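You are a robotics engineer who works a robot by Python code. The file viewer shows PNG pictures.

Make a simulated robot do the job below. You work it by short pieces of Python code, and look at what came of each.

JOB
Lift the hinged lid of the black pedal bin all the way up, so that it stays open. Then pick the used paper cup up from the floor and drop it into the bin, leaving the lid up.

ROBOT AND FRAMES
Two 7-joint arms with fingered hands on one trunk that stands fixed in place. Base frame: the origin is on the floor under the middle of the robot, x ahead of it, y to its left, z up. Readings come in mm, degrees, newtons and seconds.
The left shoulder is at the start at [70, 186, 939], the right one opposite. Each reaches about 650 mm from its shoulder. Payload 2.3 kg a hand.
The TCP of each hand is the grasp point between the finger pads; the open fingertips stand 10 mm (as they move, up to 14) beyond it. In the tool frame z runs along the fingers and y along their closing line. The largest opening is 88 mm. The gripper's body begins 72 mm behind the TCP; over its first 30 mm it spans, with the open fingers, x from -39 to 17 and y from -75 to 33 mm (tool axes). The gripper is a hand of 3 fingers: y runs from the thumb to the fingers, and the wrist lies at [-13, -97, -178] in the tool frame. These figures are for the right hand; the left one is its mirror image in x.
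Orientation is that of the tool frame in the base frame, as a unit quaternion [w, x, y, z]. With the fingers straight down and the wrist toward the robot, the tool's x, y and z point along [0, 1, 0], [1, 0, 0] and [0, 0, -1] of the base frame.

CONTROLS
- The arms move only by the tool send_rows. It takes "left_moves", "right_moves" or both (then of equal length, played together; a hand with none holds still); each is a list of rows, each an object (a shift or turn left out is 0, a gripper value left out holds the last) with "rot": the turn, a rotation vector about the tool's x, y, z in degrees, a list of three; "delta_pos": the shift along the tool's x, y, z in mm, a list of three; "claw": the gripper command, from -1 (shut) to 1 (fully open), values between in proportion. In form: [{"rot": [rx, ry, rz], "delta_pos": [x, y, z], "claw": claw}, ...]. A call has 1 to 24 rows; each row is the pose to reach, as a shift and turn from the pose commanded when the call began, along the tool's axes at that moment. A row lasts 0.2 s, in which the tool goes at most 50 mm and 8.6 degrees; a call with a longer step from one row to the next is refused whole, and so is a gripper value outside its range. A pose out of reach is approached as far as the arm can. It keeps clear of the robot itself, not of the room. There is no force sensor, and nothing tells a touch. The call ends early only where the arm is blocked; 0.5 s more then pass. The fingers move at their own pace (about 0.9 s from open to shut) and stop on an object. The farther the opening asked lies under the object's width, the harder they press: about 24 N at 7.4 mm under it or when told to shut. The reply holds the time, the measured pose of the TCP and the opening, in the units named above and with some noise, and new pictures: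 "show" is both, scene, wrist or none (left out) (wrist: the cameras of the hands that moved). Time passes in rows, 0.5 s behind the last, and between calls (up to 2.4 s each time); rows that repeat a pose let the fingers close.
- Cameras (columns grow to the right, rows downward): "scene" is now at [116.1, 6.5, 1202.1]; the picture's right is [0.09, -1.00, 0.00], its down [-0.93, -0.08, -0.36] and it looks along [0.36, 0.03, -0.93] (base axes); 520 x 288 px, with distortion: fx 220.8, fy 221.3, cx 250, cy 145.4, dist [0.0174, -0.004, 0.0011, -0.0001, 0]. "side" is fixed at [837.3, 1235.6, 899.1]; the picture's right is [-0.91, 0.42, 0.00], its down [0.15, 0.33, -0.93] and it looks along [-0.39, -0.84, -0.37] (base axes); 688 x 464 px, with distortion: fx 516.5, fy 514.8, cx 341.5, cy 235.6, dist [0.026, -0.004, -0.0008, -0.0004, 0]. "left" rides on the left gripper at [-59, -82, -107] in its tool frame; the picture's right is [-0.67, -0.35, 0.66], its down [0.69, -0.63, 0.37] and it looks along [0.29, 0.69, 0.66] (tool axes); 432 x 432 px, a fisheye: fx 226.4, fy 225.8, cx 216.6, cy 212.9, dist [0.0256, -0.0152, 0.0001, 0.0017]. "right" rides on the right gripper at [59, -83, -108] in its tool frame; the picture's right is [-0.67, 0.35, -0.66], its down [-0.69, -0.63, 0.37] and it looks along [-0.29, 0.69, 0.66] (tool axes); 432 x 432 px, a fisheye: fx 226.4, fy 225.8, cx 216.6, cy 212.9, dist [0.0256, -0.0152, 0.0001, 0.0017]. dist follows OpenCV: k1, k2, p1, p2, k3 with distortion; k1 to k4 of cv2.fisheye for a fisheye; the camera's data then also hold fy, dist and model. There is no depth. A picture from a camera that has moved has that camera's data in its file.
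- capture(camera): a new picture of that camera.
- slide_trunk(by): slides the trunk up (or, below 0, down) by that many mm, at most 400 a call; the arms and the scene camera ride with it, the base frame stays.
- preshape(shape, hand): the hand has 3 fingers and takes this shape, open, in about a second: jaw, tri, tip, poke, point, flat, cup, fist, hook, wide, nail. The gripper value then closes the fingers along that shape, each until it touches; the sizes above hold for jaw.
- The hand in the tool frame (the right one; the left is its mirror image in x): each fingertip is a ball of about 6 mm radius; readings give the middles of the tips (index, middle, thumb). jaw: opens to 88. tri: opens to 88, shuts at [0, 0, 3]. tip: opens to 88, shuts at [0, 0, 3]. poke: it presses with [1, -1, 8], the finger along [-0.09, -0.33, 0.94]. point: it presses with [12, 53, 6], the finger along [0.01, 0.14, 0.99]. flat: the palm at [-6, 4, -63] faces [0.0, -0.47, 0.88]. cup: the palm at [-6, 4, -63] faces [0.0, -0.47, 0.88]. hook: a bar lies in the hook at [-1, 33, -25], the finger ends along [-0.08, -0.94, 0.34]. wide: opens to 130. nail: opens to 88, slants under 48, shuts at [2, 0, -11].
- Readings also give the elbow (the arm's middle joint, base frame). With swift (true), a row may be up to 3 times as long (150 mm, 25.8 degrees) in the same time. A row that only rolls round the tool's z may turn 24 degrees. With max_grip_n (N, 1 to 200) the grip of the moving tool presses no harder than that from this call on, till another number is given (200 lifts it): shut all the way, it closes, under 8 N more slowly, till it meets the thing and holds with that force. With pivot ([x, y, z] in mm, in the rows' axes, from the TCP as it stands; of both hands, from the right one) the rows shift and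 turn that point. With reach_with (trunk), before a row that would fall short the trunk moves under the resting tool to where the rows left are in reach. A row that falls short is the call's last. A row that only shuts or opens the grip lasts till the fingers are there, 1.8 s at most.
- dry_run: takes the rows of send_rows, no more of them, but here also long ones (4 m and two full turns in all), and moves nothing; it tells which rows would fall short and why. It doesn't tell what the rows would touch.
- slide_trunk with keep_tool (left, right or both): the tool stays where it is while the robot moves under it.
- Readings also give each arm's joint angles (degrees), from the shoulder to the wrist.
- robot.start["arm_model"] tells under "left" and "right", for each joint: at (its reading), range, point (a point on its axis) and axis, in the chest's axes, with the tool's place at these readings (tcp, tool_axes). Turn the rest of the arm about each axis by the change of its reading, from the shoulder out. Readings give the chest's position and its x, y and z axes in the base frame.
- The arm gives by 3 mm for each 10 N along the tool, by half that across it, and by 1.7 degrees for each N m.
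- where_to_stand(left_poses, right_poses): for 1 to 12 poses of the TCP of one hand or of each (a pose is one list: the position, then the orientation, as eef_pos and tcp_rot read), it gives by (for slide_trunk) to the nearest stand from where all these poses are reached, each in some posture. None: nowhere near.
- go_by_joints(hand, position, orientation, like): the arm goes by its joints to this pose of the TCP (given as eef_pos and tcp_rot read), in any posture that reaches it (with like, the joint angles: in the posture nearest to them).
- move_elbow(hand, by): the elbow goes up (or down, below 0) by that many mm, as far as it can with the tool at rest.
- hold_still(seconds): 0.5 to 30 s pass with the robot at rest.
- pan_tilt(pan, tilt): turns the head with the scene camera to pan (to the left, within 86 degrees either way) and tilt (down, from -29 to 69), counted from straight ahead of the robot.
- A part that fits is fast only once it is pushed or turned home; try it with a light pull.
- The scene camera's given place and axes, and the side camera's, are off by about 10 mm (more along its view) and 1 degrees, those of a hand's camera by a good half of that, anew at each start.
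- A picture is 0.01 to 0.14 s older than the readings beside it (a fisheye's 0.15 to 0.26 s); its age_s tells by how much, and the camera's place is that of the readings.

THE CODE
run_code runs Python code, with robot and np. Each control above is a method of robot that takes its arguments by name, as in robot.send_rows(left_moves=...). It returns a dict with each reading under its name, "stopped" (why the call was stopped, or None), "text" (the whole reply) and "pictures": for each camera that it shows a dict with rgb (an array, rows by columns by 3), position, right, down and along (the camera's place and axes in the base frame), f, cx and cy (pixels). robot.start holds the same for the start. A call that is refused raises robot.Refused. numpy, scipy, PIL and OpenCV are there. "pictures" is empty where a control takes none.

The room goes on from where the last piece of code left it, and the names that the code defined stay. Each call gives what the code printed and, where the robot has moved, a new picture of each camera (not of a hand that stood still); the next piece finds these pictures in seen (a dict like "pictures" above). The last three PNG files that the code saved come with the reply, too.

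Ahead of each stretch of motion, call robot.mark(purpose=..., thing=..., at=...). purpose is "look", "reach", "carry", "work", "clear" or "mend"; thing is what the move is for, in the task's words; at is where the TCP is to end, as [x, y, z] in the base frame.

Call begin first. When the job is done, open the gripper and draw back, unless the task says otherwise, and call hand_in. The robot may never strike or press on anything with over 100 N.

Request:
begin()

```text
The code runs in /workdir/runs/start0.
time: 0.0
left_eef_pos: [379.7, 214.4, 822.2]
left_tcp_rot: [0.0, 0.707, 0.707, -0.001]
left_gripper_width: 87.6
left_shape: jaw
left_fingertips: [[-5.0, 49.0, 1.9], [8.4, 50.2, 2.9], [0.2, -50.3, 1.4]]
left_joint angles: [169.5, 8.0, -7.3, 132.2, -15.6, 0.4, 4.8]
left_elbow: [132.2, 221.4, 1157.7]
right_eef_pos: [429.1, -116.5, 733.5]
right_tcp_rot: [-0.001, 0.706, 0.708, -0.002]
right_gripper_width: 87.4
right_shape: jaw
right_fingertips: [[4.7, 48.6, 1.9], [-8.8, 50.2, 3.3], [0.3, -50.2, 1.0]]
right_joint angles: [140.9, -8.9, 8.7, 118.3, 23.7, 15.9, -12.2]
right_elbow: [231.0, -146.7, 1096.8]
trunk travel left (down, up): [-497.0, 343.0]
chest position: [4.2, 0.1, 938.2]
chest axes: [[1.0, 0.0004, -0.0041], [-0.0004, 1.0, -0.0008], [0.0041, 0.0008, 1.0]]
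head pan, tilt: [5.1, 68.8]
at 0 s; pictures: scene, right, left, side
```

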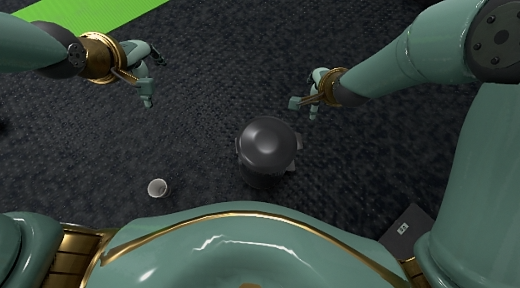

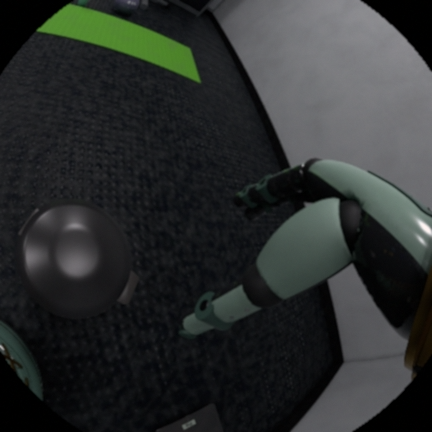

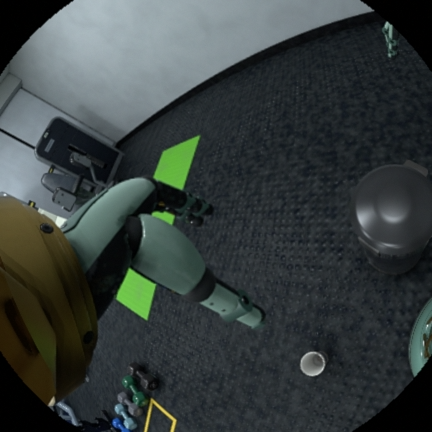

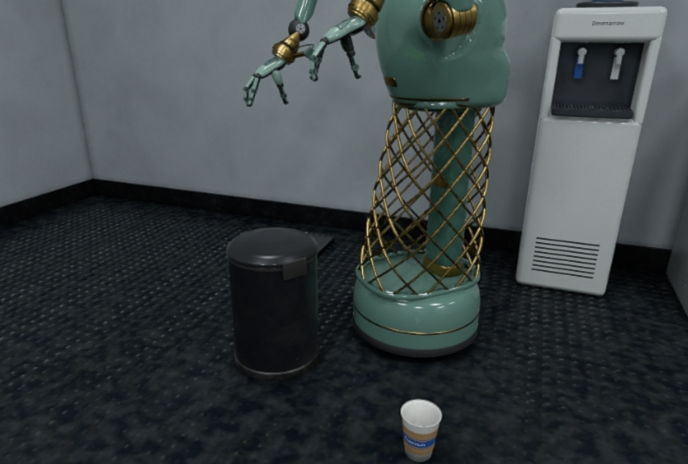

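```python
import cv2, json
from PIL import Image
print(robot.start.keys())
P=robot.start['pictures']
for k,v in P.items():
    print(k,{a:(b if a!='rgb' else b.shape) for a,b in v.items()})
print(robot.start['arm_model'])
def crop(img,x0,y0,x1,y1,s,name,gain=1.0,gamma=0.6,step=10):
    c=img[y0:y1,x0:x1].astype(np.float32)/255
    c=np.clip(c*gain,0,1)**gamma
    c=cv2.resize((c*255).astype(np.uint8),None,fx=s,fy=s,interpolation=cv2.INTER_CUBIC)
    c=np.ascontiguousarray(c)
    for x in range((x0//step+1)*step,x1,step):
        X=int((x-x0+.5)*s); cv2.line(c,(X,0),(X,6),(255,255,0),1)
        if x%(2*step)==0: cv2.putText(c,str(x),(X-12,18),0,0.38,(255,255,0),1)
    for y in range((y0//step+1)*step,y1,step):
        Y=int((y-y0+.5)*s); cv2.line(c,(0,Y),(6,Y),(255,255,0),1)
        if y%(2*step)==0: cv2.putText(c,str(y),(8,Y+4),0,0.38,(255,255,0),1)
    Image.fromarray(c).save(name)
    return c
crop(P['scene']['rgb'],215,100,325,210,8,'a.png')
crop(P['side']['rgb'],205,210,345,390,6,'b.png')
crop(P['right']['rgb'],0,185,160,340,6,'c.png')
```

```text
dict_keys(['stopped', 'text', 'time', 'left_eef_pos', 'left_tcp_rot', 'left_gripper_width', 'left_shape', 'left_fingertips', 'left_joint angles', 'left_elbow', 'right_eef_pos', 'right_tcp_rot', 'right_gripper_width', 'right_shape', 'right_fingertips', 'right_joint angles', 'right_elbow', 'trunk travel left (down, up)', 'chest position', 'chest axes', 'head pan, tilt', 'pictures', 'arm_model'])
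scene {'position': array([ 116.1,    6.5, 1202.1]), 'right': array([ 8.91e-02, -9.96e-01,  5.00e-04]), 'down': array([-0.9298, -0.0834, -0.3585]), 'along': array([ 0.3571,  0.0315, -0.9335]), 'f': 220.8, 'cx': 250.0, 'cy': 145.4, 'fy': 221.3, 'dist': array([ 0.0174, -0.004 ,  0.0011, -0.0001,  0.    ]), 'model': 'radial', 'age_s': 0.129, 'rgb': (288, 520, 3)}
right {'position': array([345.4, -58.3, 840.1]), 'right': array([ 0.3496, -0.6685,  0.6564]), 'down': array([-0.6283, -0.687 , -0.365 ]), 'along': array([ 0.695 , -0.2848, -0.6602]), 'f': 226.4, 'cx': 216.6, 'cy': 212.9, 'fy': 225.8, 'dist': array([ 0.0256, -0.0152,  0.0001,  0.0017]), 'model': 'fisheye', 'age_s': 0.186, 'rgb': (432, 432, 3)}
left {'position': array([296.2, 154.7, 930.6]), 'right': array([-0.349 , -0.6707, -0.6545]), 'down': array([-0.6307,  0.6846, -0.3653]), 'along': array([ 0.6931,  0.2853, -0.662 ]), 'f': 226.4, 'cx': 216.6, 'cy': 212.9, 'fy': 225.8, 'dist': array([ 0.0256, -0.0152,  0.0001,  0.0017]), 'model': 'fisheye', 'age_s': 0.196, 'rgb': (432, 432, 3)}
side {'position': array([ 837.3, 1235.6,  899.1]), 'right': array([-0.9068,  0.4215,  0.    ]), 'down': array([ 0.154 ,  0.3313, -0.9309]), 'along': array([-0.3924, -0.8442, -0.3653]), 'f': 516.5, 'cx': 341.5, 'cy': 235.6, 'fy': 514.8, 'dist': array([ 0.026 , -0.004 , -0.0008, -0.0004,  0.    ]), 'model': 'radial', 'age_s': 0.108, 'rgb': (464, 688, 3)}
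{'left': {'at': [169.47, 7.95, -7.34, 132.2, -15.57, 0.43, 4.78], 'range': [[-66.0, 170.0], [-23.0, 147.0], [-147.0, 147.0], [2.0, 144.0], [-164.0, 164.0], [-115.0, 115.0], [-172.0, 172.0]], 'point': [[66.1, 131.4, 0.1], [66.1, 185.1, 0.1], [78.3, 194.6, 67.0], [129.1, 219.5, 218.6], [187.8, 223.9, 178.3], [274.2, 224.2, 63.6], [307.6, 224.2, 19.9]], 'axis': [[0.0, -1.0, -0.0008], [-0.9839, -0.0002, 0.1787], [-0.177, -0.1375, -0.9746], [-0.1503, 0.9824, -0.1113], [-0.6016, -0.0015, 0.7988], [-0.0659, -0.9965, -0.0515], [-0.6075, -0.0009, 0.7943]], 'slides': [False, False, False, False, False, False, False], 'tcp': [372.3, 211.6, -113.6], 'tool_axes': [[-0.0004, 1.0, 0.0008], [1.0, 0.0004, 0.0072], [0.0072, 0.0008, -1.0]]}, 'right': {'at': [140.92, -8.9, 8.7, 118.31, 23.68, 15.93, -12.2], 'range': [[-66.0, 170.0], [-23.0, 147.0], [-147.0, 147.0], [2.0, 144.0], [-164.0, 164.0], [-115.0, 115.0], [-172.0, 172.0]], 'point': [[66.1, -133.0, -0.1], [66.1, -186.7, -0.2], [108.7, -176.2, 52.7], [225.3, -148.0, 161.2], [271.2, -139.3, 107.2], [324.5, -130.8, -25.9], [357.9, -130.8, -69.6]], 'axis': [[0.0, -1.0, -0.0008], [0.7788, 0.0005, -0.6272], [0.6197, 0.154, 0.7696], [-0.2137, 0.9766, -0.0233], [0.371, 0.059, -0.9268], [-0.1673, -0.9774, -0.1292], [0.6074, 0.001, -0.7944]], 'slides': [False, False, False, False, False, False, False], 'tcp': [422.6, -117.9, -203.0], 'tool_axes': [[-0.0006, 1.0, 0.0009], [1.0, 0.0006, 0.007], [0.007, 0.0009, -1.0]]}}
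at 0 s; pictures: a.png, b.png, c.png
```

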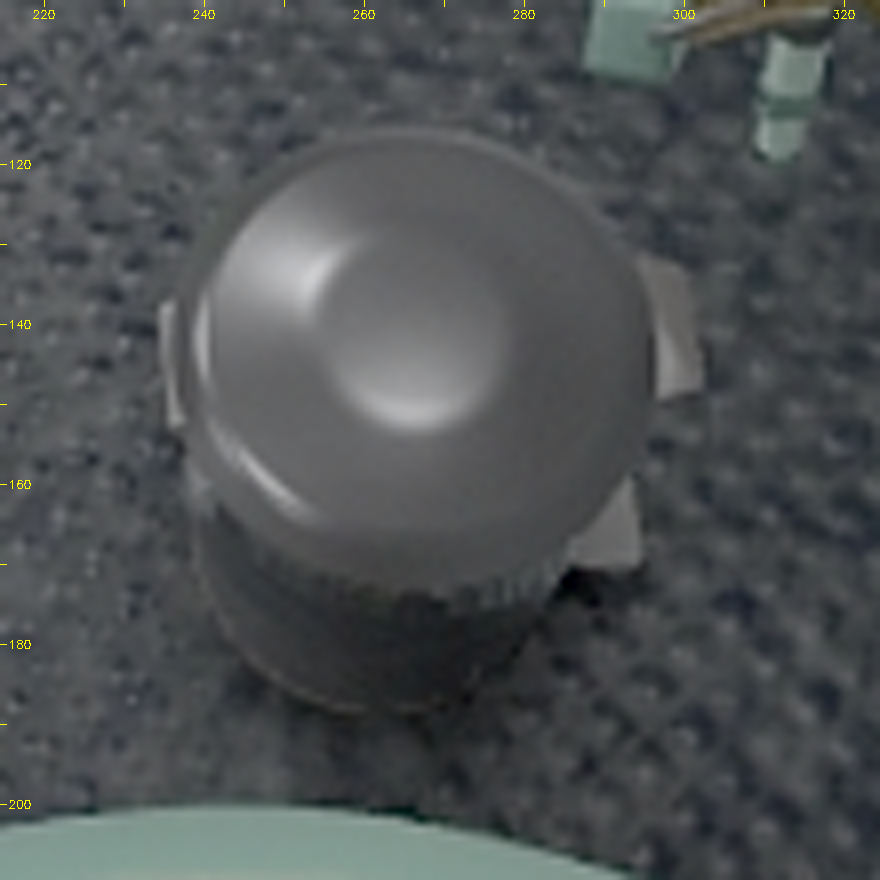

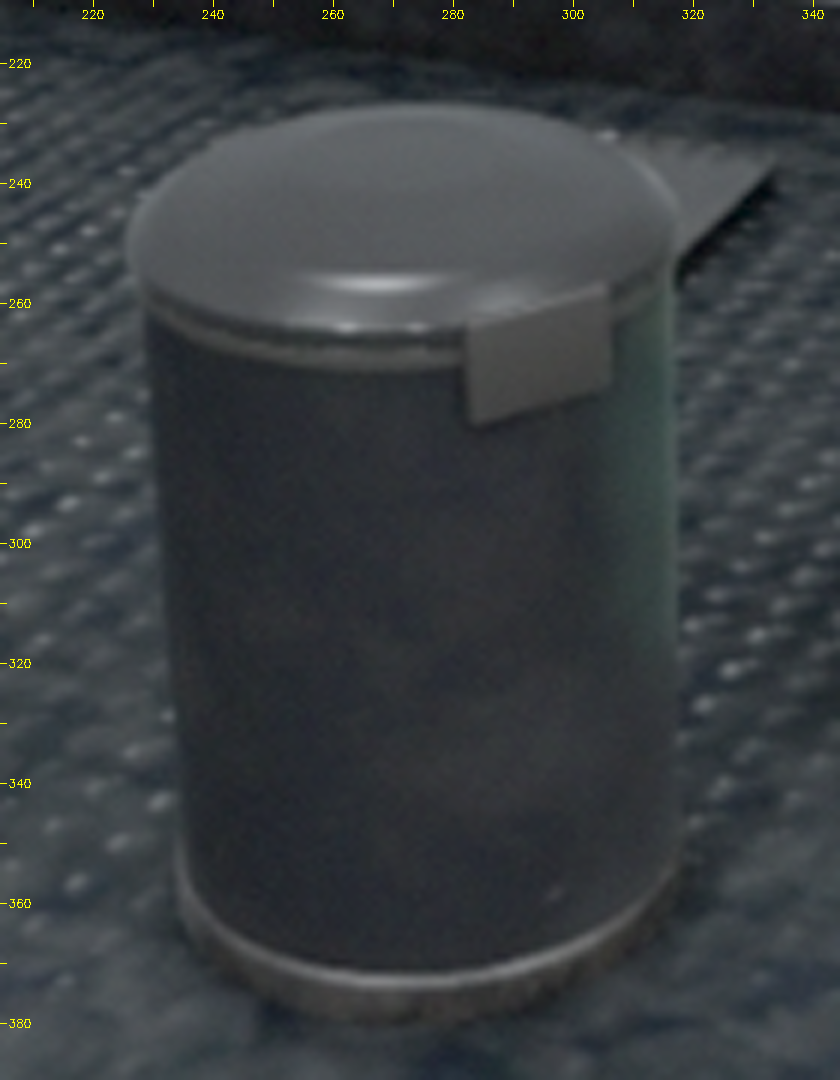

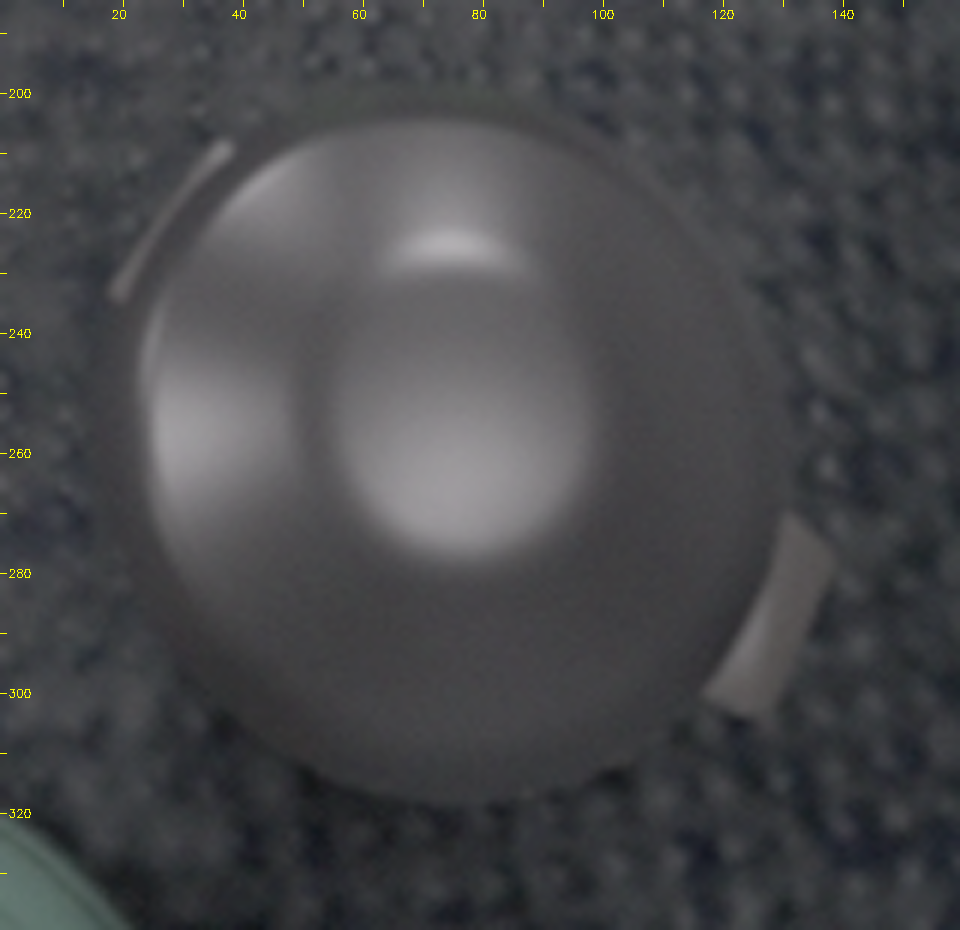

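```python
def avgcap(cam,n=8):
    ims=[];ps=[]
    for i in range(n):
        r=robot.capture(camera=cam); p=r['pictures'][cam]; ims.append(p['rgb'].astype(np.float32)); ps.append(p)
    q=dict(ps[-1]); q['rgb']=np.mean(ims,0)
    for k in ['position','right','down','along']: q[k]=np.mean([p[k] for p in ps],0)
    return q
A={c:avgcap(c) for c in ['scene','side','left','right']}
def proj(c,X):
    X=np.atleast_2d(np.array(X,float)); d=X-c['position']
    x=d@c['right'];y=d@c['down'];z=d@c['along']
    k=c['dist']
    if c['model']=='fisheye':
        r=np.hypot(x,y);th=np.arctan2(r,z);t2=th*th
        td=th*(1+k[0]*t2+k[1]*t2**2+k[2]*t2**3+k[3]*t2**4)
        u=x/np.maximum(r,1e-9)*td;v=y/np.maximum(r,1e-9)*td
    else:
        a=x/z;b=y/z;r2=a*a+b*b;f=1+k[0]*r2+k[1]*r2**2+k[4]*r2**3
        u=a*f+2*k[2]*a*b+k[3]*(r2+2*a*a);v=b*f+k[2]*(r2+2*b*b)+2*k[3]*a*b
    return np.stack([c['f']*u+c['cx'],c['fy']*v+c['cy']],1)
def ray(c,uv):
    K=np.array([[c['f'],0,c['cx']],[0,c['fy'],c['cy']],[0,0,1.]])
    if c['model']=='fisheye':
        u=(uv[0]-c['cx'])/c['f'];v=(uv[1]-c['cy'])/c['fy'];td=np.hypot(u,v);k=c['dist'];th=td
        for i in range(30):
            t2=th*th; th=td/(1+k[0]*t2+k[1]*t2**2+k[2]*t2**3+k[3]*t2**4)
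        d=np.array([u/td*np.sin(th),v/td*np.sin(th),np.cos(th)])
    else:
        p=cv2.undistortPoints(np.array([[uv]],float),K,np.array(c['dist']))[0,0]; d=np.array([p[0],p[1],1])
    d=d[0]*c['right']+d[1]*c['down']+d[2]*c['along']
    return d/np.linalg.norm(d)
def onz(c,uv,z):
    d=ray(c,uv); return c['position']+d*(z-c['position'][2])/d[2]
def tri(obs):
    M=np.zeros((3,3));b=np.zeros(3)
    for c,uv in obs:
        d=ray(c,uv);Q=np.eye(3)-np.outer(d,d);M+=Q;b+=Q@c['position']
    X=np.linalg.solve(M,b)
    return X,[np.round(proj(c,X)[0]-uv,1) for c,uv in obs]
crop(A['left']['rgb'],340,145,432,285,8,'a.png')
a=crop(A['left']['rgb'],290,335,340,385,10,'t.png'); b=crop(A['scene']['rgb'],132,163,182,213,10,'t.png')
Image.fromarray(np.hstack([a,b])).save('b.png')
crop(A['side']['rgb'],385,390,460,464,10,'c.png')
```

```text
at 0 s; pictures: t.png, b.png, c.png
```

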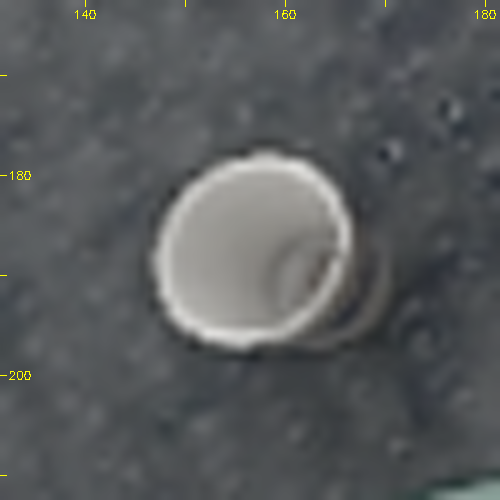

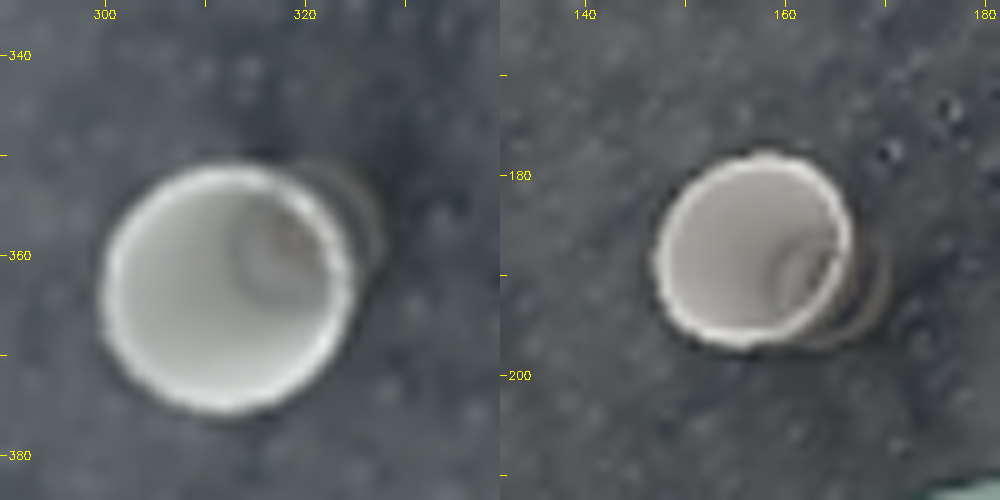

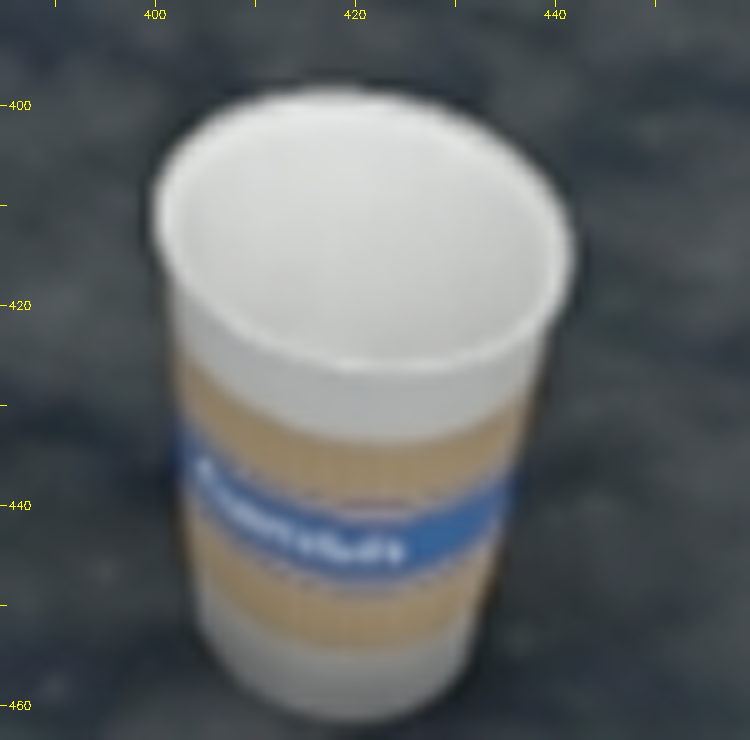

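```python
np.set_printoptions(precision=1,suppress=True)
S,D,L,R=A['scene'],A['side'],A['left'],A['right']
print('cup rim',tri([(S,(156.8,187.5)),(L,(312.2,363.3)),(D,(420.8,412.5))]))
print('cup rim LD',tri([(L,(312.2,363.3)),(D,(420.8,412.5))]))
print('cup rim SD',tri([(S,(156.8,187.5)),(D,(420.8,412.5))]))
print('cup base', onz(D,(418.5,451.5),0), onz(S,(164,190.5),0), onz(L,(320,358.5),0))
print('tab far outer',tri([(S,(300,132.5)),(R,(139,277))]))
print('tab near outer',tri([(S,(302.3,148.3)),(R,(126,305))]))
print('hinge far',tri([(S,(235.3,137)),(R,(37,208.5)),(D,(282.5,263.5))]))
print('hinge near',tri([(S,(236.6,152.5)),(R,(19,234)),(D,(305.5,257))]))
crop(A['left']['rgb'],340,145,432,285,8,'a.png',gain=1.5)
crop(A['scene']['rgb'],215,100,325,210,8,'b.png',gain=1.5)
crop(A['side']['rgb'],215,215,335,295,8,'c.png',gain=1.8)
```

```text
cup rim (array([280.8, 471.8, 111.3]), [array([ 2. , -1.5]), array([-0.5,  1.2]), array([2.9, 0.1])])
cup rim LD (array([284.7, 467.8, 110. ]), [array([ 0. , -0.3]), array([ 0.4, -0.1])])
cup rim SD (array([279.6, 474.1, 113. ]), [array([ 1.3, -1.4]), array([ 4. , -0.1])])
cup base [285.7 468.9   0. ] [276.1 485.5   0. ] [283.2 472.2   0. ]
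tab far outer (array([ 540.6, -183.4,  310. ]), [array([ 1.2, -0.5]), array([-2.1, -0.5])])
tab near outer (array([ 459.5, -190.1,  327.3]), [array([ 1.2, -0.3]), array([-2.2, -0.7])])
hinge far (array([474. ,  94.9, 356.3]), [array([ 1.1, -0.5]), array([-3.1, -0.2]), array([-1. ,  0.3])])
hinge near (array([407.2,  82.2, 356.3]), [array([ 1.1, -0.6]), array([-3.4,  0.1]), array([-1.1,  0.5])])
at 0 s; pictures: a.png, b.png, c.png
```

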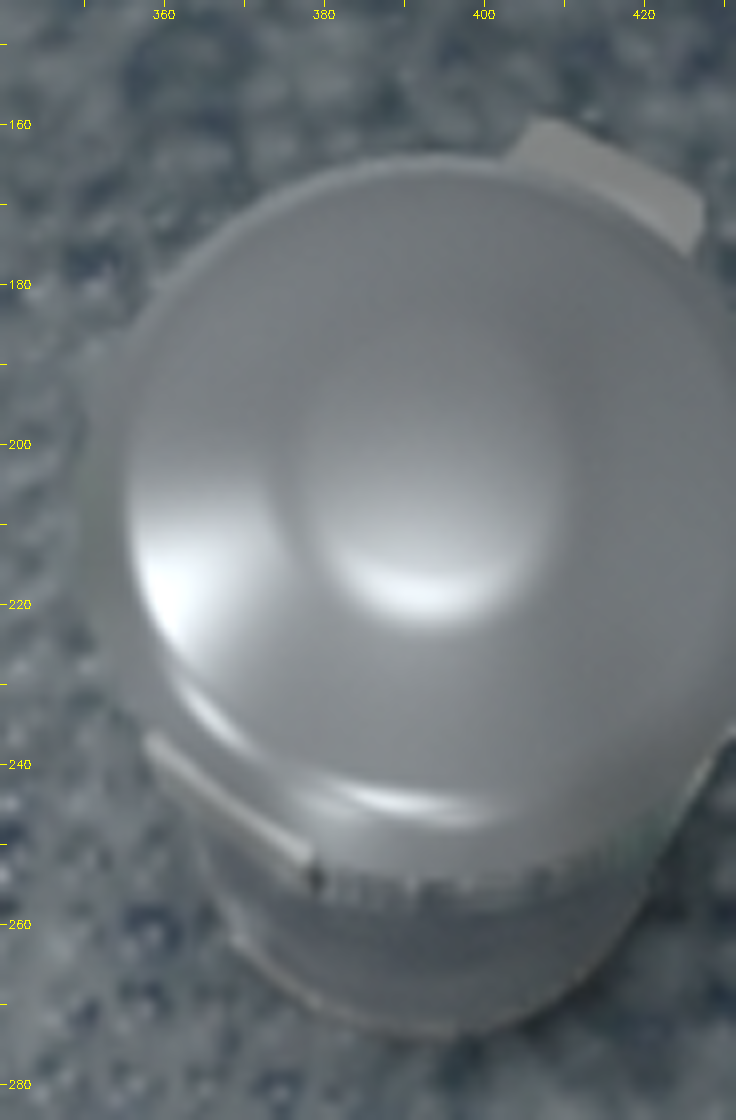

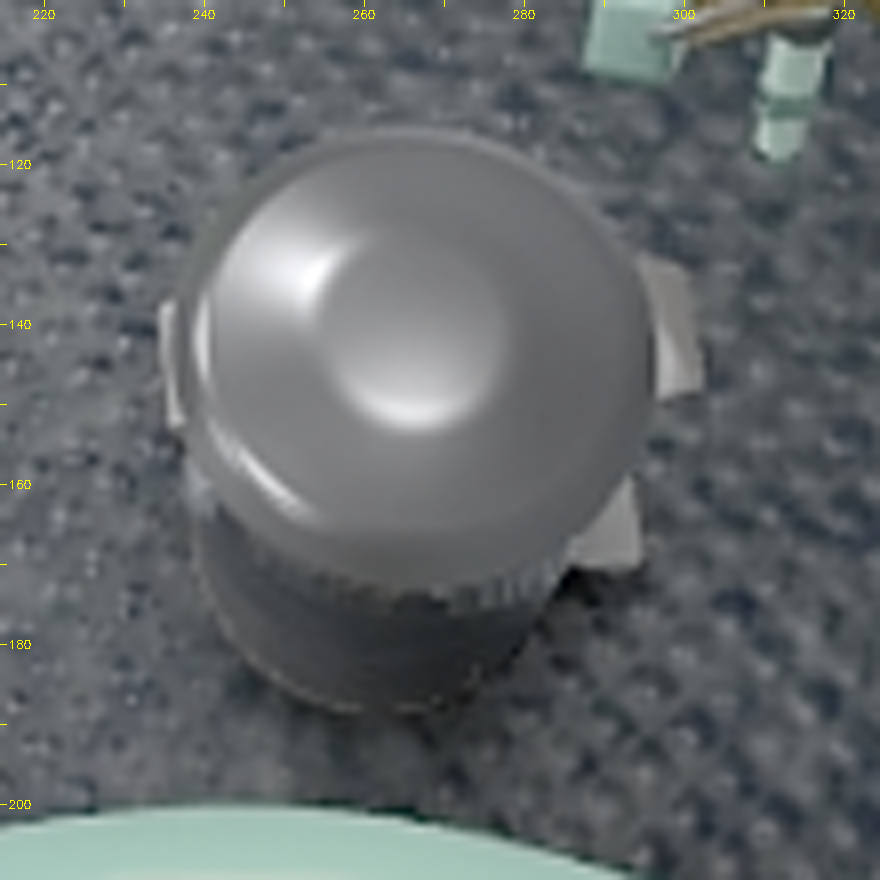

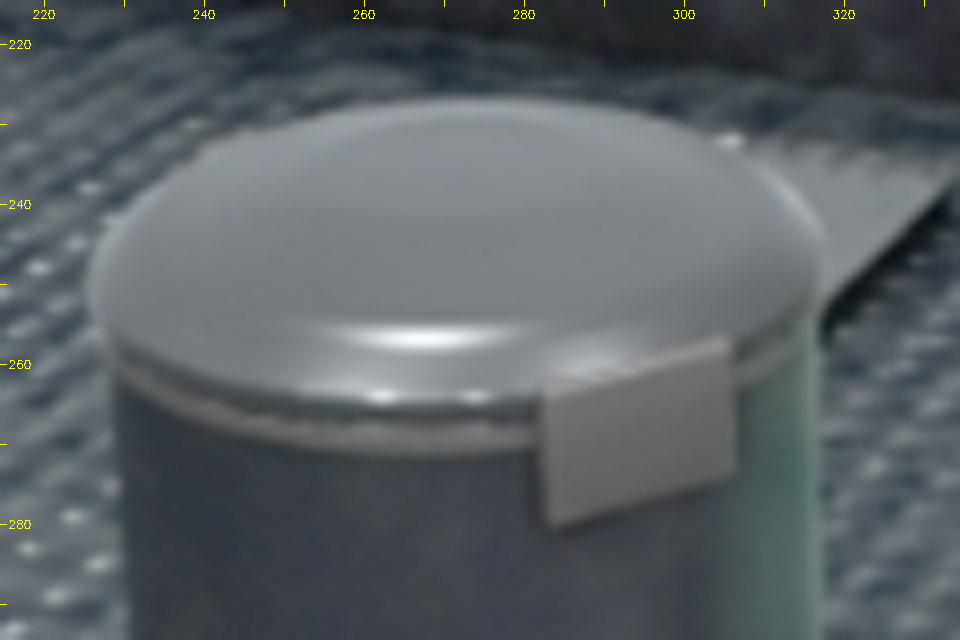

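```python
from scipy.optimize import least_squares
from scipy.spatial.transform import Rotation as Rot
def adj(c,p):
    q=dict(c); Rm=Rot.from_rotvec(np.radians(p[3:6])).as_matrix()
    q['position']=c['position']+p[:3]
    for k in ['right','down','along']: q[k]=Rm@c[k]
    return q
def circ(c,r,z,n=360):
    t=np.linspace(0,2*np.pi,n); return np.stack([c[0]+r*np.cos(t),c[1]+r*np.sin(t),np.full(n,z)],1)
def dcurve(uv,pts):
    out=[]
    a=uv[:-1];b=uv[1:];ab=b-a; cen=uv.mean(0)
    for p in np.array(pts,float):
        t=np.clip(((p-a)*ab).sum(1)/(ab*ab).sum(1),0,1); q=a+ab*t[:,None]; d=np.linalg.norm(q-p,axis=1); i=d.argmin()
        out.append(d[i]*np.sign(np.linalg.norm(p-cen)-np.linalg.norm(q[i]-cen)))
    return np.array(out)
lidS=[(265,115.5),(280,119.3),(290,127.5),(296.3,145),(293,158),(286,167),(268,173),(247,121.5),(239,133),(237,143)]
lidR=[(70,199.5),(100,207.5),(120,225),(130,250),(118,298.5),(100,314),(75,318.5),(50,313),(30,298),(18,276),(15,255)]
lidL=[(395,163.8),(380,166),(365,175),(355,187),(349,207),(352,226),(420,174),(395,255)]
lidD=[(225.6,250),(317.3,246),(240,262),(262,265.5),(275,265.3),(312,255)]
baseD=[(270,380),(250,376.5),(238,367),(290,378),(305,372)]
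baseS=[(263,189),(250,186),(242,178.5),(275,185.5)]
baseL=[(394,274.5),(380,271),(410,270),(370,263)]
names=['cx','cy','yaw','Rl','zl','Rt','wt','zt','dh','wh','zh','Rb','ux','uy','uz','ur','zhb']
x0=np.array([470,-35,10,118,345,142,35,345,125,34,356,118,283,470,110,44,305.])
def model(x):
    m=dict(zip(names,x)); c=np.array([m['cx'],m['cy'],0]); a=np.radians(m['yaw'])
    h=np.array([-np.sin(a),np.cos(a),0]); e=np.array([np.cos(a),np.sin(a),0]); Z=np.array([0,0,1.])
    m.update(c=c,h=h,e=e,tf=c-h*m['Rt']+e*m['wt']+Z*m['zt'],tn=c-h*m['Rt']-e*m['wt']+Z*m['zt'],hf=c+h*m['dh']+e*m['wh']+Z*m['zh'],hn=c+h*m['dh']-e*m['wh']+Z*m['zh'],
      hfb=c+h*m['dh']+e*m['wh']+Z*m['zhb'],hnb=c+h*m['dh']-e*m['wh']+Z*m['zhb'])
    return m
def res(v):
    m=model(v[:len(names)]); p=v[len(names):].reshape(4,6)
    s,d,l,r=[adj(c,q) for c,q in zip([S,D,L,R],p)]
    o=[]
    lid=circ(m['c'],m['Rl'],m['zl']); base=circ(m['c'],m['Rb'],0)
    for c,pts in [(s,lidS),(r,lidR),(l,lidL),(d,lidD)]: o+=list(dcurve(proj(c,lid),pts)/0.7)
    for c,pts in [(s,baseS),(l,baseL),(d,baseD)]: o+=list(dcurve(proj(c,base),pts)/1.0)
    cup=[m['ux'],m['uy'],m['uz']]
    for c,X,uv in [(s,m['tf'],(300.3,132)),(s,m['tn'],(302.5,148.5)),(r,m['tf'],(139.7,277)),(r,m['tn'],(126,305.5)),(l,m['tf'],(407,158.3)),(l,m['tn'],(428.3,169.8)),
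        (s,m['hf'],(234.6,137)),(s,m['hn'],(235.7,152.7)),(r,m['hf'],(37,207.5)),(r,m['hn'],(17.5,233.5)),(d,m['hf'],(282.7,263.5)),(d,m['hn'],(305.7,257)),(l,m['hf'],(357.5,238)),(l,m['hn'],(378,253)),
        (d,m['hfb'],(283.3,280.5)),(d,m['hnb'],(306.5,273.2)),
        (s,cup,(156.8,187.5)),(l,cup,(312.2,363.3)),(d,cup,(420.8,412.5)),(d,[cup[0],cup[1],0],(418.5,451.5))]:
        o+=list((proj(c,X)[0]-uv)/0.7)
    cr=circ(cup,m['ur'],cup[2])
    o+=list(dcurve(proj(d,cr),[(399.8,411),(441.8,415),(418,398.2),(423,426.8)])/0.7)
    o+=list(dcurve(proj(l,cr),[(299.6,364),(324.8,363),(312.5,350.8),(311.5,376)])/0.7)
    for q,k in zip(p,[1,1,.6,.6]): o+=list(q[:3]/(7*k))+list(q[3:]/(0.65*k))
    return np.array(o)
sol=least_squares(res,np.r_[x0,np.zeros(24)])
M=model(sol.x[:len(names)]); cov=np.linalg.inv(sol.jac.T@sol.jac)
for i,n in enumerate(names): print(n,round(sol.x[i],1),'+-',round(np.sqrt(cov[i,i]),1))
CP=sol.x[len(names):].reshape(4,6); print(np.round(CP,2)); print(np.sqrt(np.mean(sol.fun**2)),sol.fun)
for k in ['tf','tn','hf','hn']: print(k,M[k])
```

```text
cx 463.6 +- 3.7
cy -34.9 +- 3.5
yaw 9.8 +- 0.4
Rl 126.0 +- 0.7
zl 353.5 +- 2.4
Rt 144.2 +- 2.0
wt 35.9 +- 0.9
zt 355.3 +- 4.9
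dh 124.6 +- 1.1
wh 34.2 +- 0.6
zh 357.9 +- 2.5
Rb 123.9 +- 2.1
ux 285.2 +- 4.3
uy 465.2 +- 4.0
uz 111.3 +- 2.0
ur 46.9 +- 0.8
zhb 310.7 +- 2.6
[[ 1.3  2.9 -8.6 -0.5 -0.5 -0.1]
 [-0.3  2.6  4.4  0.2  0.2  0.4]
 [-2.1 -4.2  9.5 -0.2 -0.1 -0.5]
 [ 1.7  2.2 -8.4  0.2  0.2  0.2]]
0.7006596711844031 [ 0.6  0.1 -0.3 -0.8 -0.8  0.2 -0.   0.2 -1.7 -2.2 -0.8  0.4  1.8  0.7
 -0.8  0.5 -0.7  0.6  1.5  0.9  0.3  0.3  0.6  0.1  0.1  0.2  0.2 -2.2
 -0.5 -0.5 -0.9 -0.   0.1  0.2  0.4 -0.1  0.1  0.4  0.6  0.  -0.4  1.2
  0.1 -0.5  0.  -0.4 -0.3 -0.3 -1.1  0.5 -0.1 -0.1 -0.7 -0.1  0.9  0.4
 -0.2  0.   0.5 -0.4  1.   0.2  0.9  0.2 -0.7 -0.1 -0.4 -0.1 -0.2 -0.2
  0.3  0.4 -0.4 -0.6 -0.3  0.1 -0.1 -0.6 -0.3  0.6  1.2 -0.6 -0.5  0.5
  0.1 -0.5 -0.6 -0.7  0.  -0.6  0.2 -0.4  0.   0.5  0.6  0.3  0.2  0.4
 -1.2 -0.7 -0.8 -0.2 -0.   0.4  0.6  0.3  0.3  0.6 -0.5 -1.   2.3 -0.6
 -0.2 -1.2  0.4  0.5 -2.   0.5  0.6  0.5]
tf [ 523.5 -170.9  355.3]
tn [ 452.6 -183.   355.3]
hf [476.2  93.7 357.9]
hn [408.7  82.1 357.9]
at 0 s; pictures: none, as the robot has not moved
```

```python
Sa,Da,La,Ra=[adj(c,q) for c,q in zip([S,D,L,R],CP)]
st=robot.start
def q2R(q): return Rot.from_quat([q[1],q[2],q[3],q[0]]).as_matrix()
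def R2q(Rm):
    q=Rot.from_matrix(Rm).as_quat(); return [float(q[3]),float(q[0]),float(q[1]),float(q[2])]
def pose(r,h): return np.array(r[h+'_eef_pos'],float),q2R(r[h+'_tcp_rot'])
def tips(r,h):
    p,Rm=pose(r,h); return p+np.array(r[h+'_fingertips'])@Rm.T
def mark(c,pts,x0,y0,s,img,col=(255,0,0),rad=3):
    for u,v in proj(c,pts): cv2.circle(img,(int((u-x0+.5)*s),int((v-y0+.5)*s)),rad,col,1)
im=crop(D['rgb'],230,0,390,120,7,'a.png',gamma=0.8)
for h in ['left','right']:
    mark(Da,tips(st,h),230,0,7,im); mark(D,tips(st,h),230,0,7,im,(0,0,255))
Image.fromarray(im).save('a.png')
im=crop(R['rgb'],160,140,400,360,4,'b.png',gamma=0.8)
mark(Ra,tips(st,'right'),160,140,4,im); mark(R,tips(st,'right'),160,140,4,im,(0,0,255))
Image.fromarray(im).save('b.png')
im=crop(S['rgb'],100,20,360,130,4,'c.png',gamma=0.8)
for h in ['left','right']:
    mark(Sa,tips(st,h),100,20,4,im); mark(S,tips(st,h),100,20,4,im,(0,0,255))
Image.fromarray(im).save('c.png')
```

```text
at 0 s; pictures: a.png, b.png, c.png
```

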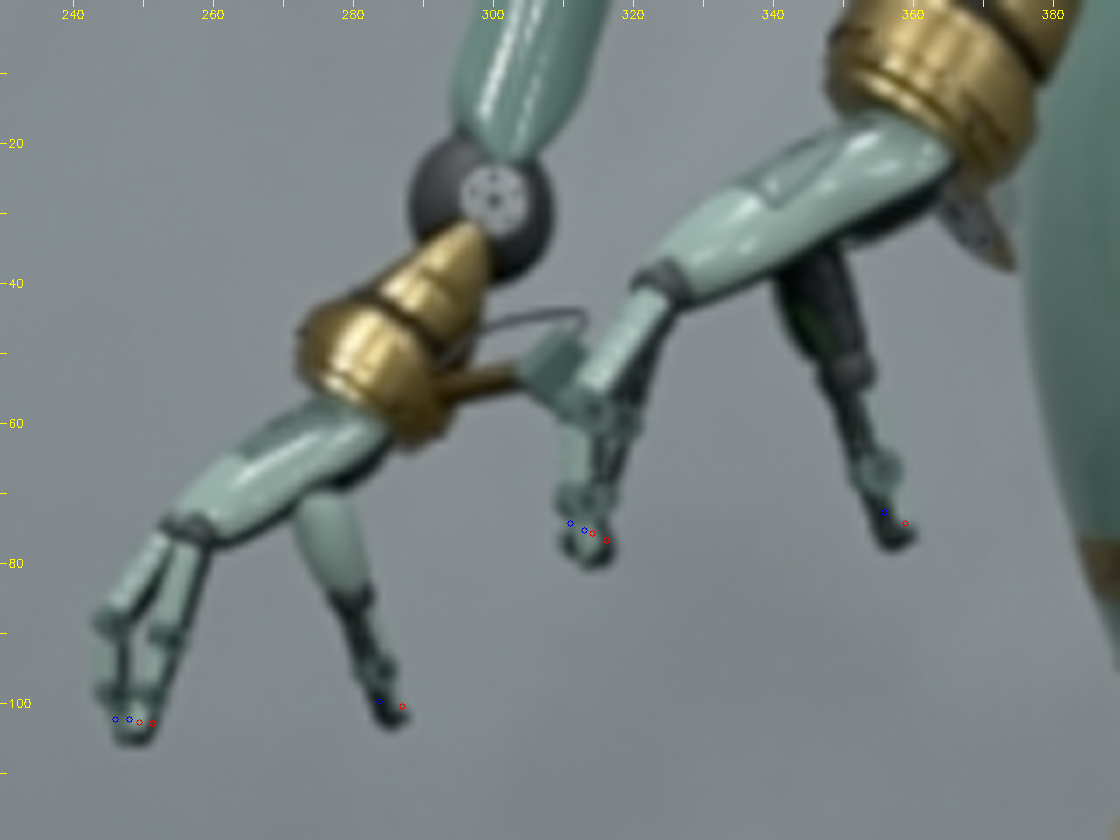

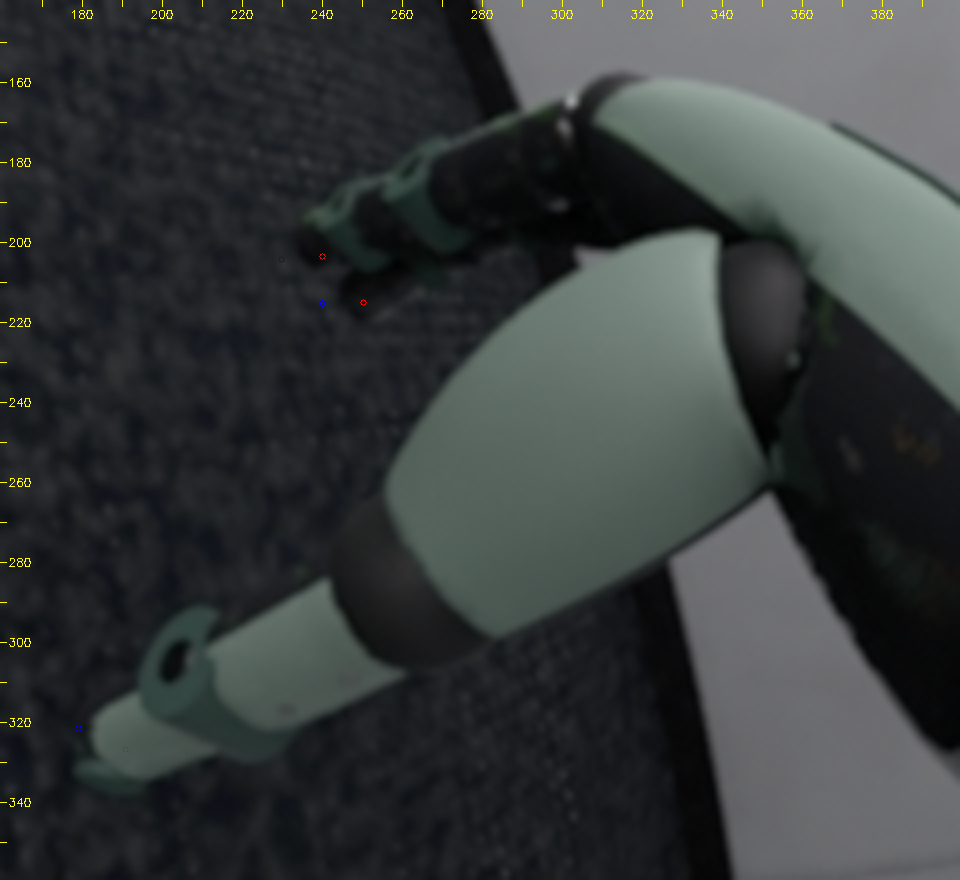

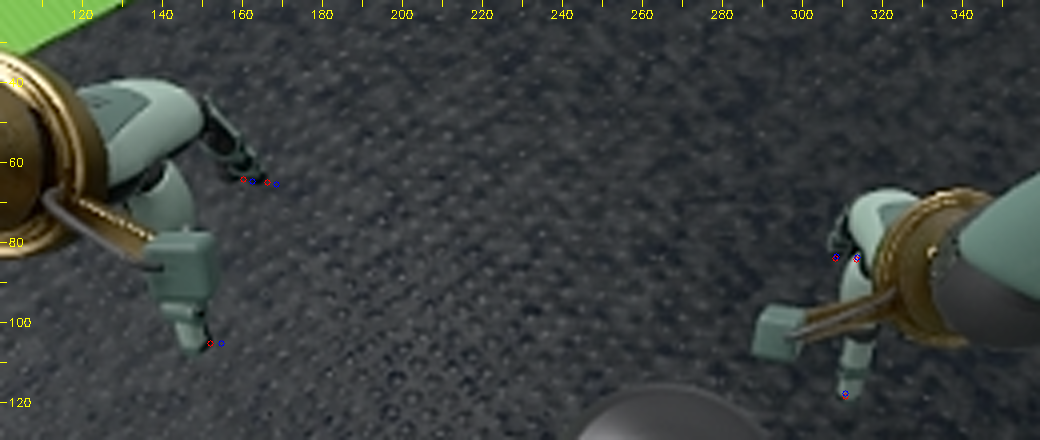

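```python
tl,tr=tips(st,'left'),tips(st,'right')
def res2(v):
    p=v[len(names):].reshape(4,6)
    s,d,l,r=[adj(c,q) for c,q in zip([S,D,L,R],p)]
    o=list(res(v))
    for c,X,uv,sg in [(d,tr[2],(285.3,101.2),.8),(d,tr[:2].mean(0),(248.5,102.7),.8),(d,tl[2],(357.2,75.5),.8),(d,tl[:2].mean(0),(313.5,77),.8),
        (s,tr[2],(311,118),1),(s,tl[2],(149,105),1.5),(r,tr[0],(239,201),2),(r,tr[1],(250,214),2),(r,tr[2],(188,328),3)]:
        o+=list((proj(c,X)[0]-uv)/sg)
    return np.array(o)
sol=least_squares(res2,sol.x)
M=model(sol.x[:len(names)]); cov=np.linalg.inv(sol.jac.T@sol.jac)
print([(n,round(sol.x[i],1),round(np.sqrt(cov[i,i]),1)) for i,n in enumerate(names)])
CP=sol.x[len(names):].reshape(4,6); print(np.round(CP,2)); print(sol.fun[-18:])
Sa,Da,La,Ra=[adj(c,q) for c,q in zip([S,D,L,R],CP)]
AM=st['arm_model']
def fk(h,q):
    m=AM[h]; T=np.eye(4); pts=[]
    for i in range(7):
        p=np.array(m['point'][i]); a=np.array(m['axis'][i]); a=a/np.linalg.norm(a)
        pts.append(T[:3,:3]@p+T[:3,3])
        Rm=Rot.from_rotvec(a*np.radians(q[i]-m['at'][i])).as_matrix()
        Ti=np.eye(4);Ti[:3,:3]=Rm;Ti[:3,3]=p-Rm@p; T=T@Ti
    return T[:3,:3]@np.array(m['tcp'])+T[:3,3], T[:3,:3]@np.array(m['tool_axes']).T, np.array(pts)
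def ik(h,p,Rm,cz,q0,w=0.02):
    rg=np.array(AM[h]['range']); pc=np.array(p)-np.array([6,0,cz-1])
    def f(q):
        a,b,_=fk(h,q); return np.r_[a-pc,np.degrees(Rot.from_matrix(b@Rm.T).as_rotvec())*3,(q-q0)*w]
    s=least_squares(f,np.clip(q0,rg[:,0]+2.1,rg[:,1]-2.1),bounds=(rg[:,0]+2,rg[:,1]-2))
    return s.x,np.linalg.norm(s.fun[:6])
print(fk('right',st['right_joint angles']))
```

```text
[('cx', np.float64(461.0), np.float64(1.7)), ('cy', np.float64(-35.3), np.float64(1.9)), ('yaw', np.float64(9.7), np.float64(0.4)), ('Rl', np.float64(125.5), np.float64(0.5)), ('zl', np.float64(354.7), np.float64(1.5)), ('Rt', np.float64(143.5), np.float64(1.9)), ('wt', np.float64(35.7), np.float64(0.9)), ('zt', np.float64(356.9), np.float64(4.4)), ('dh', np.float64(124.2), np.float64(1.0)), ('wh', np.float64(34.2), np.float64(0.6)), ('zh', np.float64(359.2), np.float64(1.7)), ('Rb', np.float64(123.3), np.float64(1.9)), ('ux', np.float64(283.5), np.float64(3.1)), ('uy', np.float64(464.4), np.float64(3.0)), ('uz', np.float64(111.1), np.float64(1.9)), ('ur', np.float64(46.9), np.float64(0.8)), ('zhb', np.float64(311.8), np.float64(1.9))]
[[  3.3   0.1 -11.6  -0.3  -0.3  -0.1]
 [ -1.5   1.6   7.4   0.2   0.1   0.3]
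 [ -3.2  -4.9   9.1  -0.2  -0.   -0.5]
 [  2.3   0.6  -8.1   0.3   0.5   0.2]]
[ 0.2 -0.3  0.5  1.   0.2 -0.7  0.1  0.1 -0.4 -0.   0.9 -0.1  0.3  0.7
 -0.1 -0.1  0.3 -0.8]
(array([ 422.5, -117.9, -203.1]), array([[-0.,  1.,  0.],
       [ 1.,  0.,  0.],
       [ 0.,  0., -1.]]), array([[  66.1, -133. ,   -0.1],
       [  66.1, -186.7,   -0.2],
       [ 108.7, -176.2,   52.7],
       [ 225.4, -148. ,  161.1],
       [ 271.2, -139.3,  107.1],
       [ 324.5, -130.8,  -26. ],
       [ 357.9, -130.8,  -69.7]]))
at 0 s; pictures: none, as the robot has not moved
```

```python
Z=np.array([0,0,1.]); e=M['e']; h=M['h']; C=M['c']
H=C+h*121+Z*352
def lidR(th): return Rot.from_rotvec(-e*np.radians(th)).as_matrix()
def toolR(psi,pitch,cfg):
    z=np.cos(np.radians(psi))*e+np.sin(np.radians(psi))*h
    z2=z*np.cos(np.radians(pitch))-Z*np.sin(np.radians(pitch)); y=z*np.sin(np.radians(pitch))+Z*np.cos(np.radians(pitch))
    if cfg=='B': y=-y
    return np.stack([np.cross(y,z2),y,z2],1)
G0=C-h*135+Z*354
for cfg in 'AB':
  for psi in [20,35,50,65]:
    for pitch in [-15,0,15,30]:
        R0=toolR(psi,pitch,cfg); W=[]
        for th in range(0,111,10):
            p=H+lidR(th)@(G0-H); W.append(p+lidR(th)@R0@np.array([-13,-97,-178]))
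        W=np.array(W)
        best=min((np.linalg.norm(W-[71,-186,cz],axis=1).max(),cz) for cz in range(445,940,10))
        print(cfg,psi,pitch,round(best[0]),best[1],W[0],W[-1])
```

```text
A 20 -15 400 475 [ 362.7 -252.5  214.2] [312.4  41.1 698.3]
A 20 0 380 515 [ 335.6 -267.9  257. ] [276.1  79.4 693.7]
A 20 15 377 575 [ 319.1 -277.4  306.4] [250.2 124.3 683. ]
A 20 30 395 655 [ 314.2 -280.1  359. ] [236.6 172.8 666.8]
A 35 -15 431 485 [ 388.6 -280.9  214.2] [330.9  55.6 728.8]
A 35 0 417 525 [ 366.4 -302.9  257. ] [297.9  96.9 731. ]
A 35 15 415 575 [ 352.9 -316.3  306.4] [274.1 143.7 724.4]
A 35 30 428 655 [ 348.9 -320.2  359. ] [261.  192.7 709.4]
A 50 -15 463 495 [ 421.  -301.7  214.2] [357.4  69.1 753.2]
A 50 0 458 535 [ 405.3 -328.6  257. ] [329.5 113.4 761. ]
A 50 15 456 585 [ 395.7 -345.1  306.4] [308.7 162.  757.9]
A 50 30 467 655 [ 392.8 -349.9  359. ] [296.6 211.6 743.9]
A 65 -15 499 495 [ 457.6 -313.4  214.2] [390.   80.9 769.9]
A 65 0 498 535 [ 449.4 -343.5  257. ] [368.6 127.8 781.8]
A 65 15 500 585 [ 444.4 -361.9  306.4] [351.9 178.  781.1]
A 65 30 509 655 [ 442.9 -367.3  359. ] [340.9 228.  767.9]
B 20 -15 419 625 [ 306.2 -254.8  401.6] [227.8 202.8 627.4]
B 20 0 466 605 [ 322.7 -245.3  451. ] [237.9 249.3 604.4]
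B 20 15 513 575 [ 349.8 -229.9  493.8] [260.6 290.3 579.8]
B 20 30 556 555 [ 385.6 -209.5  527. ] [294.3 322.9 555.2]
B 35 -15 444 675 [ 334.6 -297.8  401.6] [245.5 222.2 671.8]
B 35 0 488 645 [ 348.1 -284.4  451. ] [253.7 266.9 644.6]
B 35 15 531 615 [ 370.3 -262.5  493.8] [273.1 304.8 613.2]
B 35 30 569 575 [ 399.5 -233.5  527. ] [302.4 333.3 579.6]
B 50 -15 473 705 [ 373.2 -332.   401.6] [274.9 241.2 709.6]
B 50 0 514 675 [ 382.8 -315.5  451. ] [280.  284.1 679. ]
B 50 15 552 645 [ 398.5 -288.6  493.8] [294.4 319.  641.9]
B 50 30 584 605 [ 419.3 -253.1  527. ] [317.  343.6 600.9]
B 65 -15 507 725 [ 419.3 -355.   401.6] [314.1 258.5 738.2]
B 65 0 544 705 [ 424.3 -336.7  451. ] [315.2 299.8 705.1]
B 65 15 576 665 [ 432.5 -306.6  493.8] [323.1 332.1 664. ]
B 65 30 601 615 [ 443.4 -266.9  527. ] [337.1 353.2 617.5]
at 0 s; pictures: none, as the robot has not moved
```

```python
from scipy.spatial.transform import Slerp
def rows_from(p0,R0,poses,claws=None):
    out=[]
    for i,(p,Rm) in enumerate(poses):
        r={'delta_pos':[float(x) for x in R0.T@(np.array(p)-p0)],'rot':[float(x) for x in np.degrees(Rot.from_matrix(R0.T@Rm).as_rotvec())]}
        if claws is not None and claws[i] is not None: r['claw']=float(claws[i])
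        out.append(r)
    return out
def ease(n,k=0.5):
    t=np.arange(1,n+1)/n; return (1-k)*t+k*(0.5-0.5*np.cos(np.pi*t))
def line(p0,R0,p1,R1,n,k=0.5):
    sl=Slerp([0,1],Rot.from_matrix([R0,R1])); return [(p0+(p1-p0)*t,sl(min(t,1)).as_matrix()) for t in ease(n,k)]
def downR(az,lean=0):
    y=np.array([np.cos(np.radians(az)),np.sin(np.radians(az)),0]); z=-Z
    Rm=np.stack([np.cross(y,z),y,z],1); return Rm@Rot.from_rotvec([-np.radians(lean),0,0]).as_matrix()
RA=toolR(32,12,'A'); DZ=-370
pR,RR=pose(st,'right'); pL,RL=pose(st,'left')
pre=G0-RA[:,2]*75
up=np.array([0,0,-DZ])
path=line(pR,RR,pre+up,RA,6,0)+[(G0+up,RA)]+[(H+lidR(t)@(G0-H)+up,lidR(t)@RA) for t in range(8,113,8)]
print(pre)
r=robot.dry_run(right_moves=rows_from(pR,RR,path)); print(r['text'])
q=np.array(st['right_joint angles'])
for p,Rm in path:
    q,er=ik('right',p,Rm,938,q); print(q,round(er,1),fk('right',q)[2][3]+[6,0,938+DZ])
```

```text
[ 429.  -217.2  369.6]
right hand would fall short: row 21 (row 21: the arm would meet the robot's body; short by 15.0 mm and 3.0 degrees; no clear posture reaches the last pose from here; it does with the tool turned by [7.0, 6.0, 12.0] degrees about the base axes; with reach_with the robot looks for a place from which the rows are in reach)
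right fingertips at the last pose, as now bent (base frame): [[423.0, 220.0, 931.0], [431.0, 226.0, 941.0], [422.0, 135.0, 982.0]]
[136.4   8.3   9.2 128.4   2.4  39.7 -11.7] 0.0 [ 244.4 -216.3  717.2]
[129.5  22.4   4.2 131.9 -21.4  58.1 -12.5] 0.0 [ 250.  -272.6  685.6]
[120.9  32.6  -1.2 127.1 -45.5  71.4 -10.8] 0.0 [ 248.8 -310.4  647.5]
[110.1  38.3  -2.6 115.4 -64.2  84.1  -6.1] 0.0 [ 248.  -329.3  608.2]
[ 96.7  40.3   1.   98.1 -75.2  97.7  -0. ] 0.0 [ 248.2 -334.5  566. ]
[ 81.2  39.1   7.9  75.  -78.3 111.1   8.4] 0.0 [ 246.2 -328.6  518.3]
[ 74.2  28.3  16.1  59.9 -69.9 101.9  13.4] 0.0 [ 263.1 -289.4  491.5]
[ 90.3  30.7   8.5  76.9 -73.5  98.5   3.8] 0.0 [ 270.7 -300.7  546.7]
[105.3  30.2   1.6  90.  -74.9  93.5  -3.2] 0.0 [ 269.  -301.4  598.5]
[119.   27.1  -3.9 100.5 -74.3  87.7  -8.1] 0.0 [ 260.5 -292.3  646.8]
[131.2  21.7  -7.1 108.7 -72.2  81.4 -11.1] 0.0 [ 245.9 -274.1  690.4]
[141.8  14.9  -7.7 114.7 -69.   74.5 -12.2] 0.0 [ 225.7 -248.5  727.5]
[151.1   7.   -5.9 118.3 -65.5  67.1 -11.5] 0.0 [ 200.9 -217.2  755.9]
[159.3  -1.2  -2.1 119.3 -62.8  59.   -8.7] 0.0 [ 173.6 -183.1  774.2]
[166.5  -9.1   2.9 117.6 -62.   50.4  -3.8] 0.0 [ 146.5 -149.6  782.2]
[168.   -0.   20.5 113.4 -63.2  25.1 -10.6] 0.0 [ 139.9 -178.7  787.4]
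[168.   -2.7  30.6 106.8 -69.5  10.3  -4.9] 0.0 [ 138.1 -164.5  787. ]
[161.8  -2.7  45.   98.  -66.1  -9.8 -15. ] 0.0 [ 157.8 -160.   779.6]
[157.9  -9.9  52.7  86.9 -61.9 -23.3 -22.8] 0.0 [ 167.9 -129.5  768.9]
[154.  -19.9  57.3  73.1 -58.7 -35.3 -30.4] 0.0 [174.  -90.9 750.4]
[ 126.2  -21.    89.8   64.5 -102.3  -66.2  -30. ] 11.6 [237.4 -83.4 689.8]
at 0 s; pictures: scene, side
```

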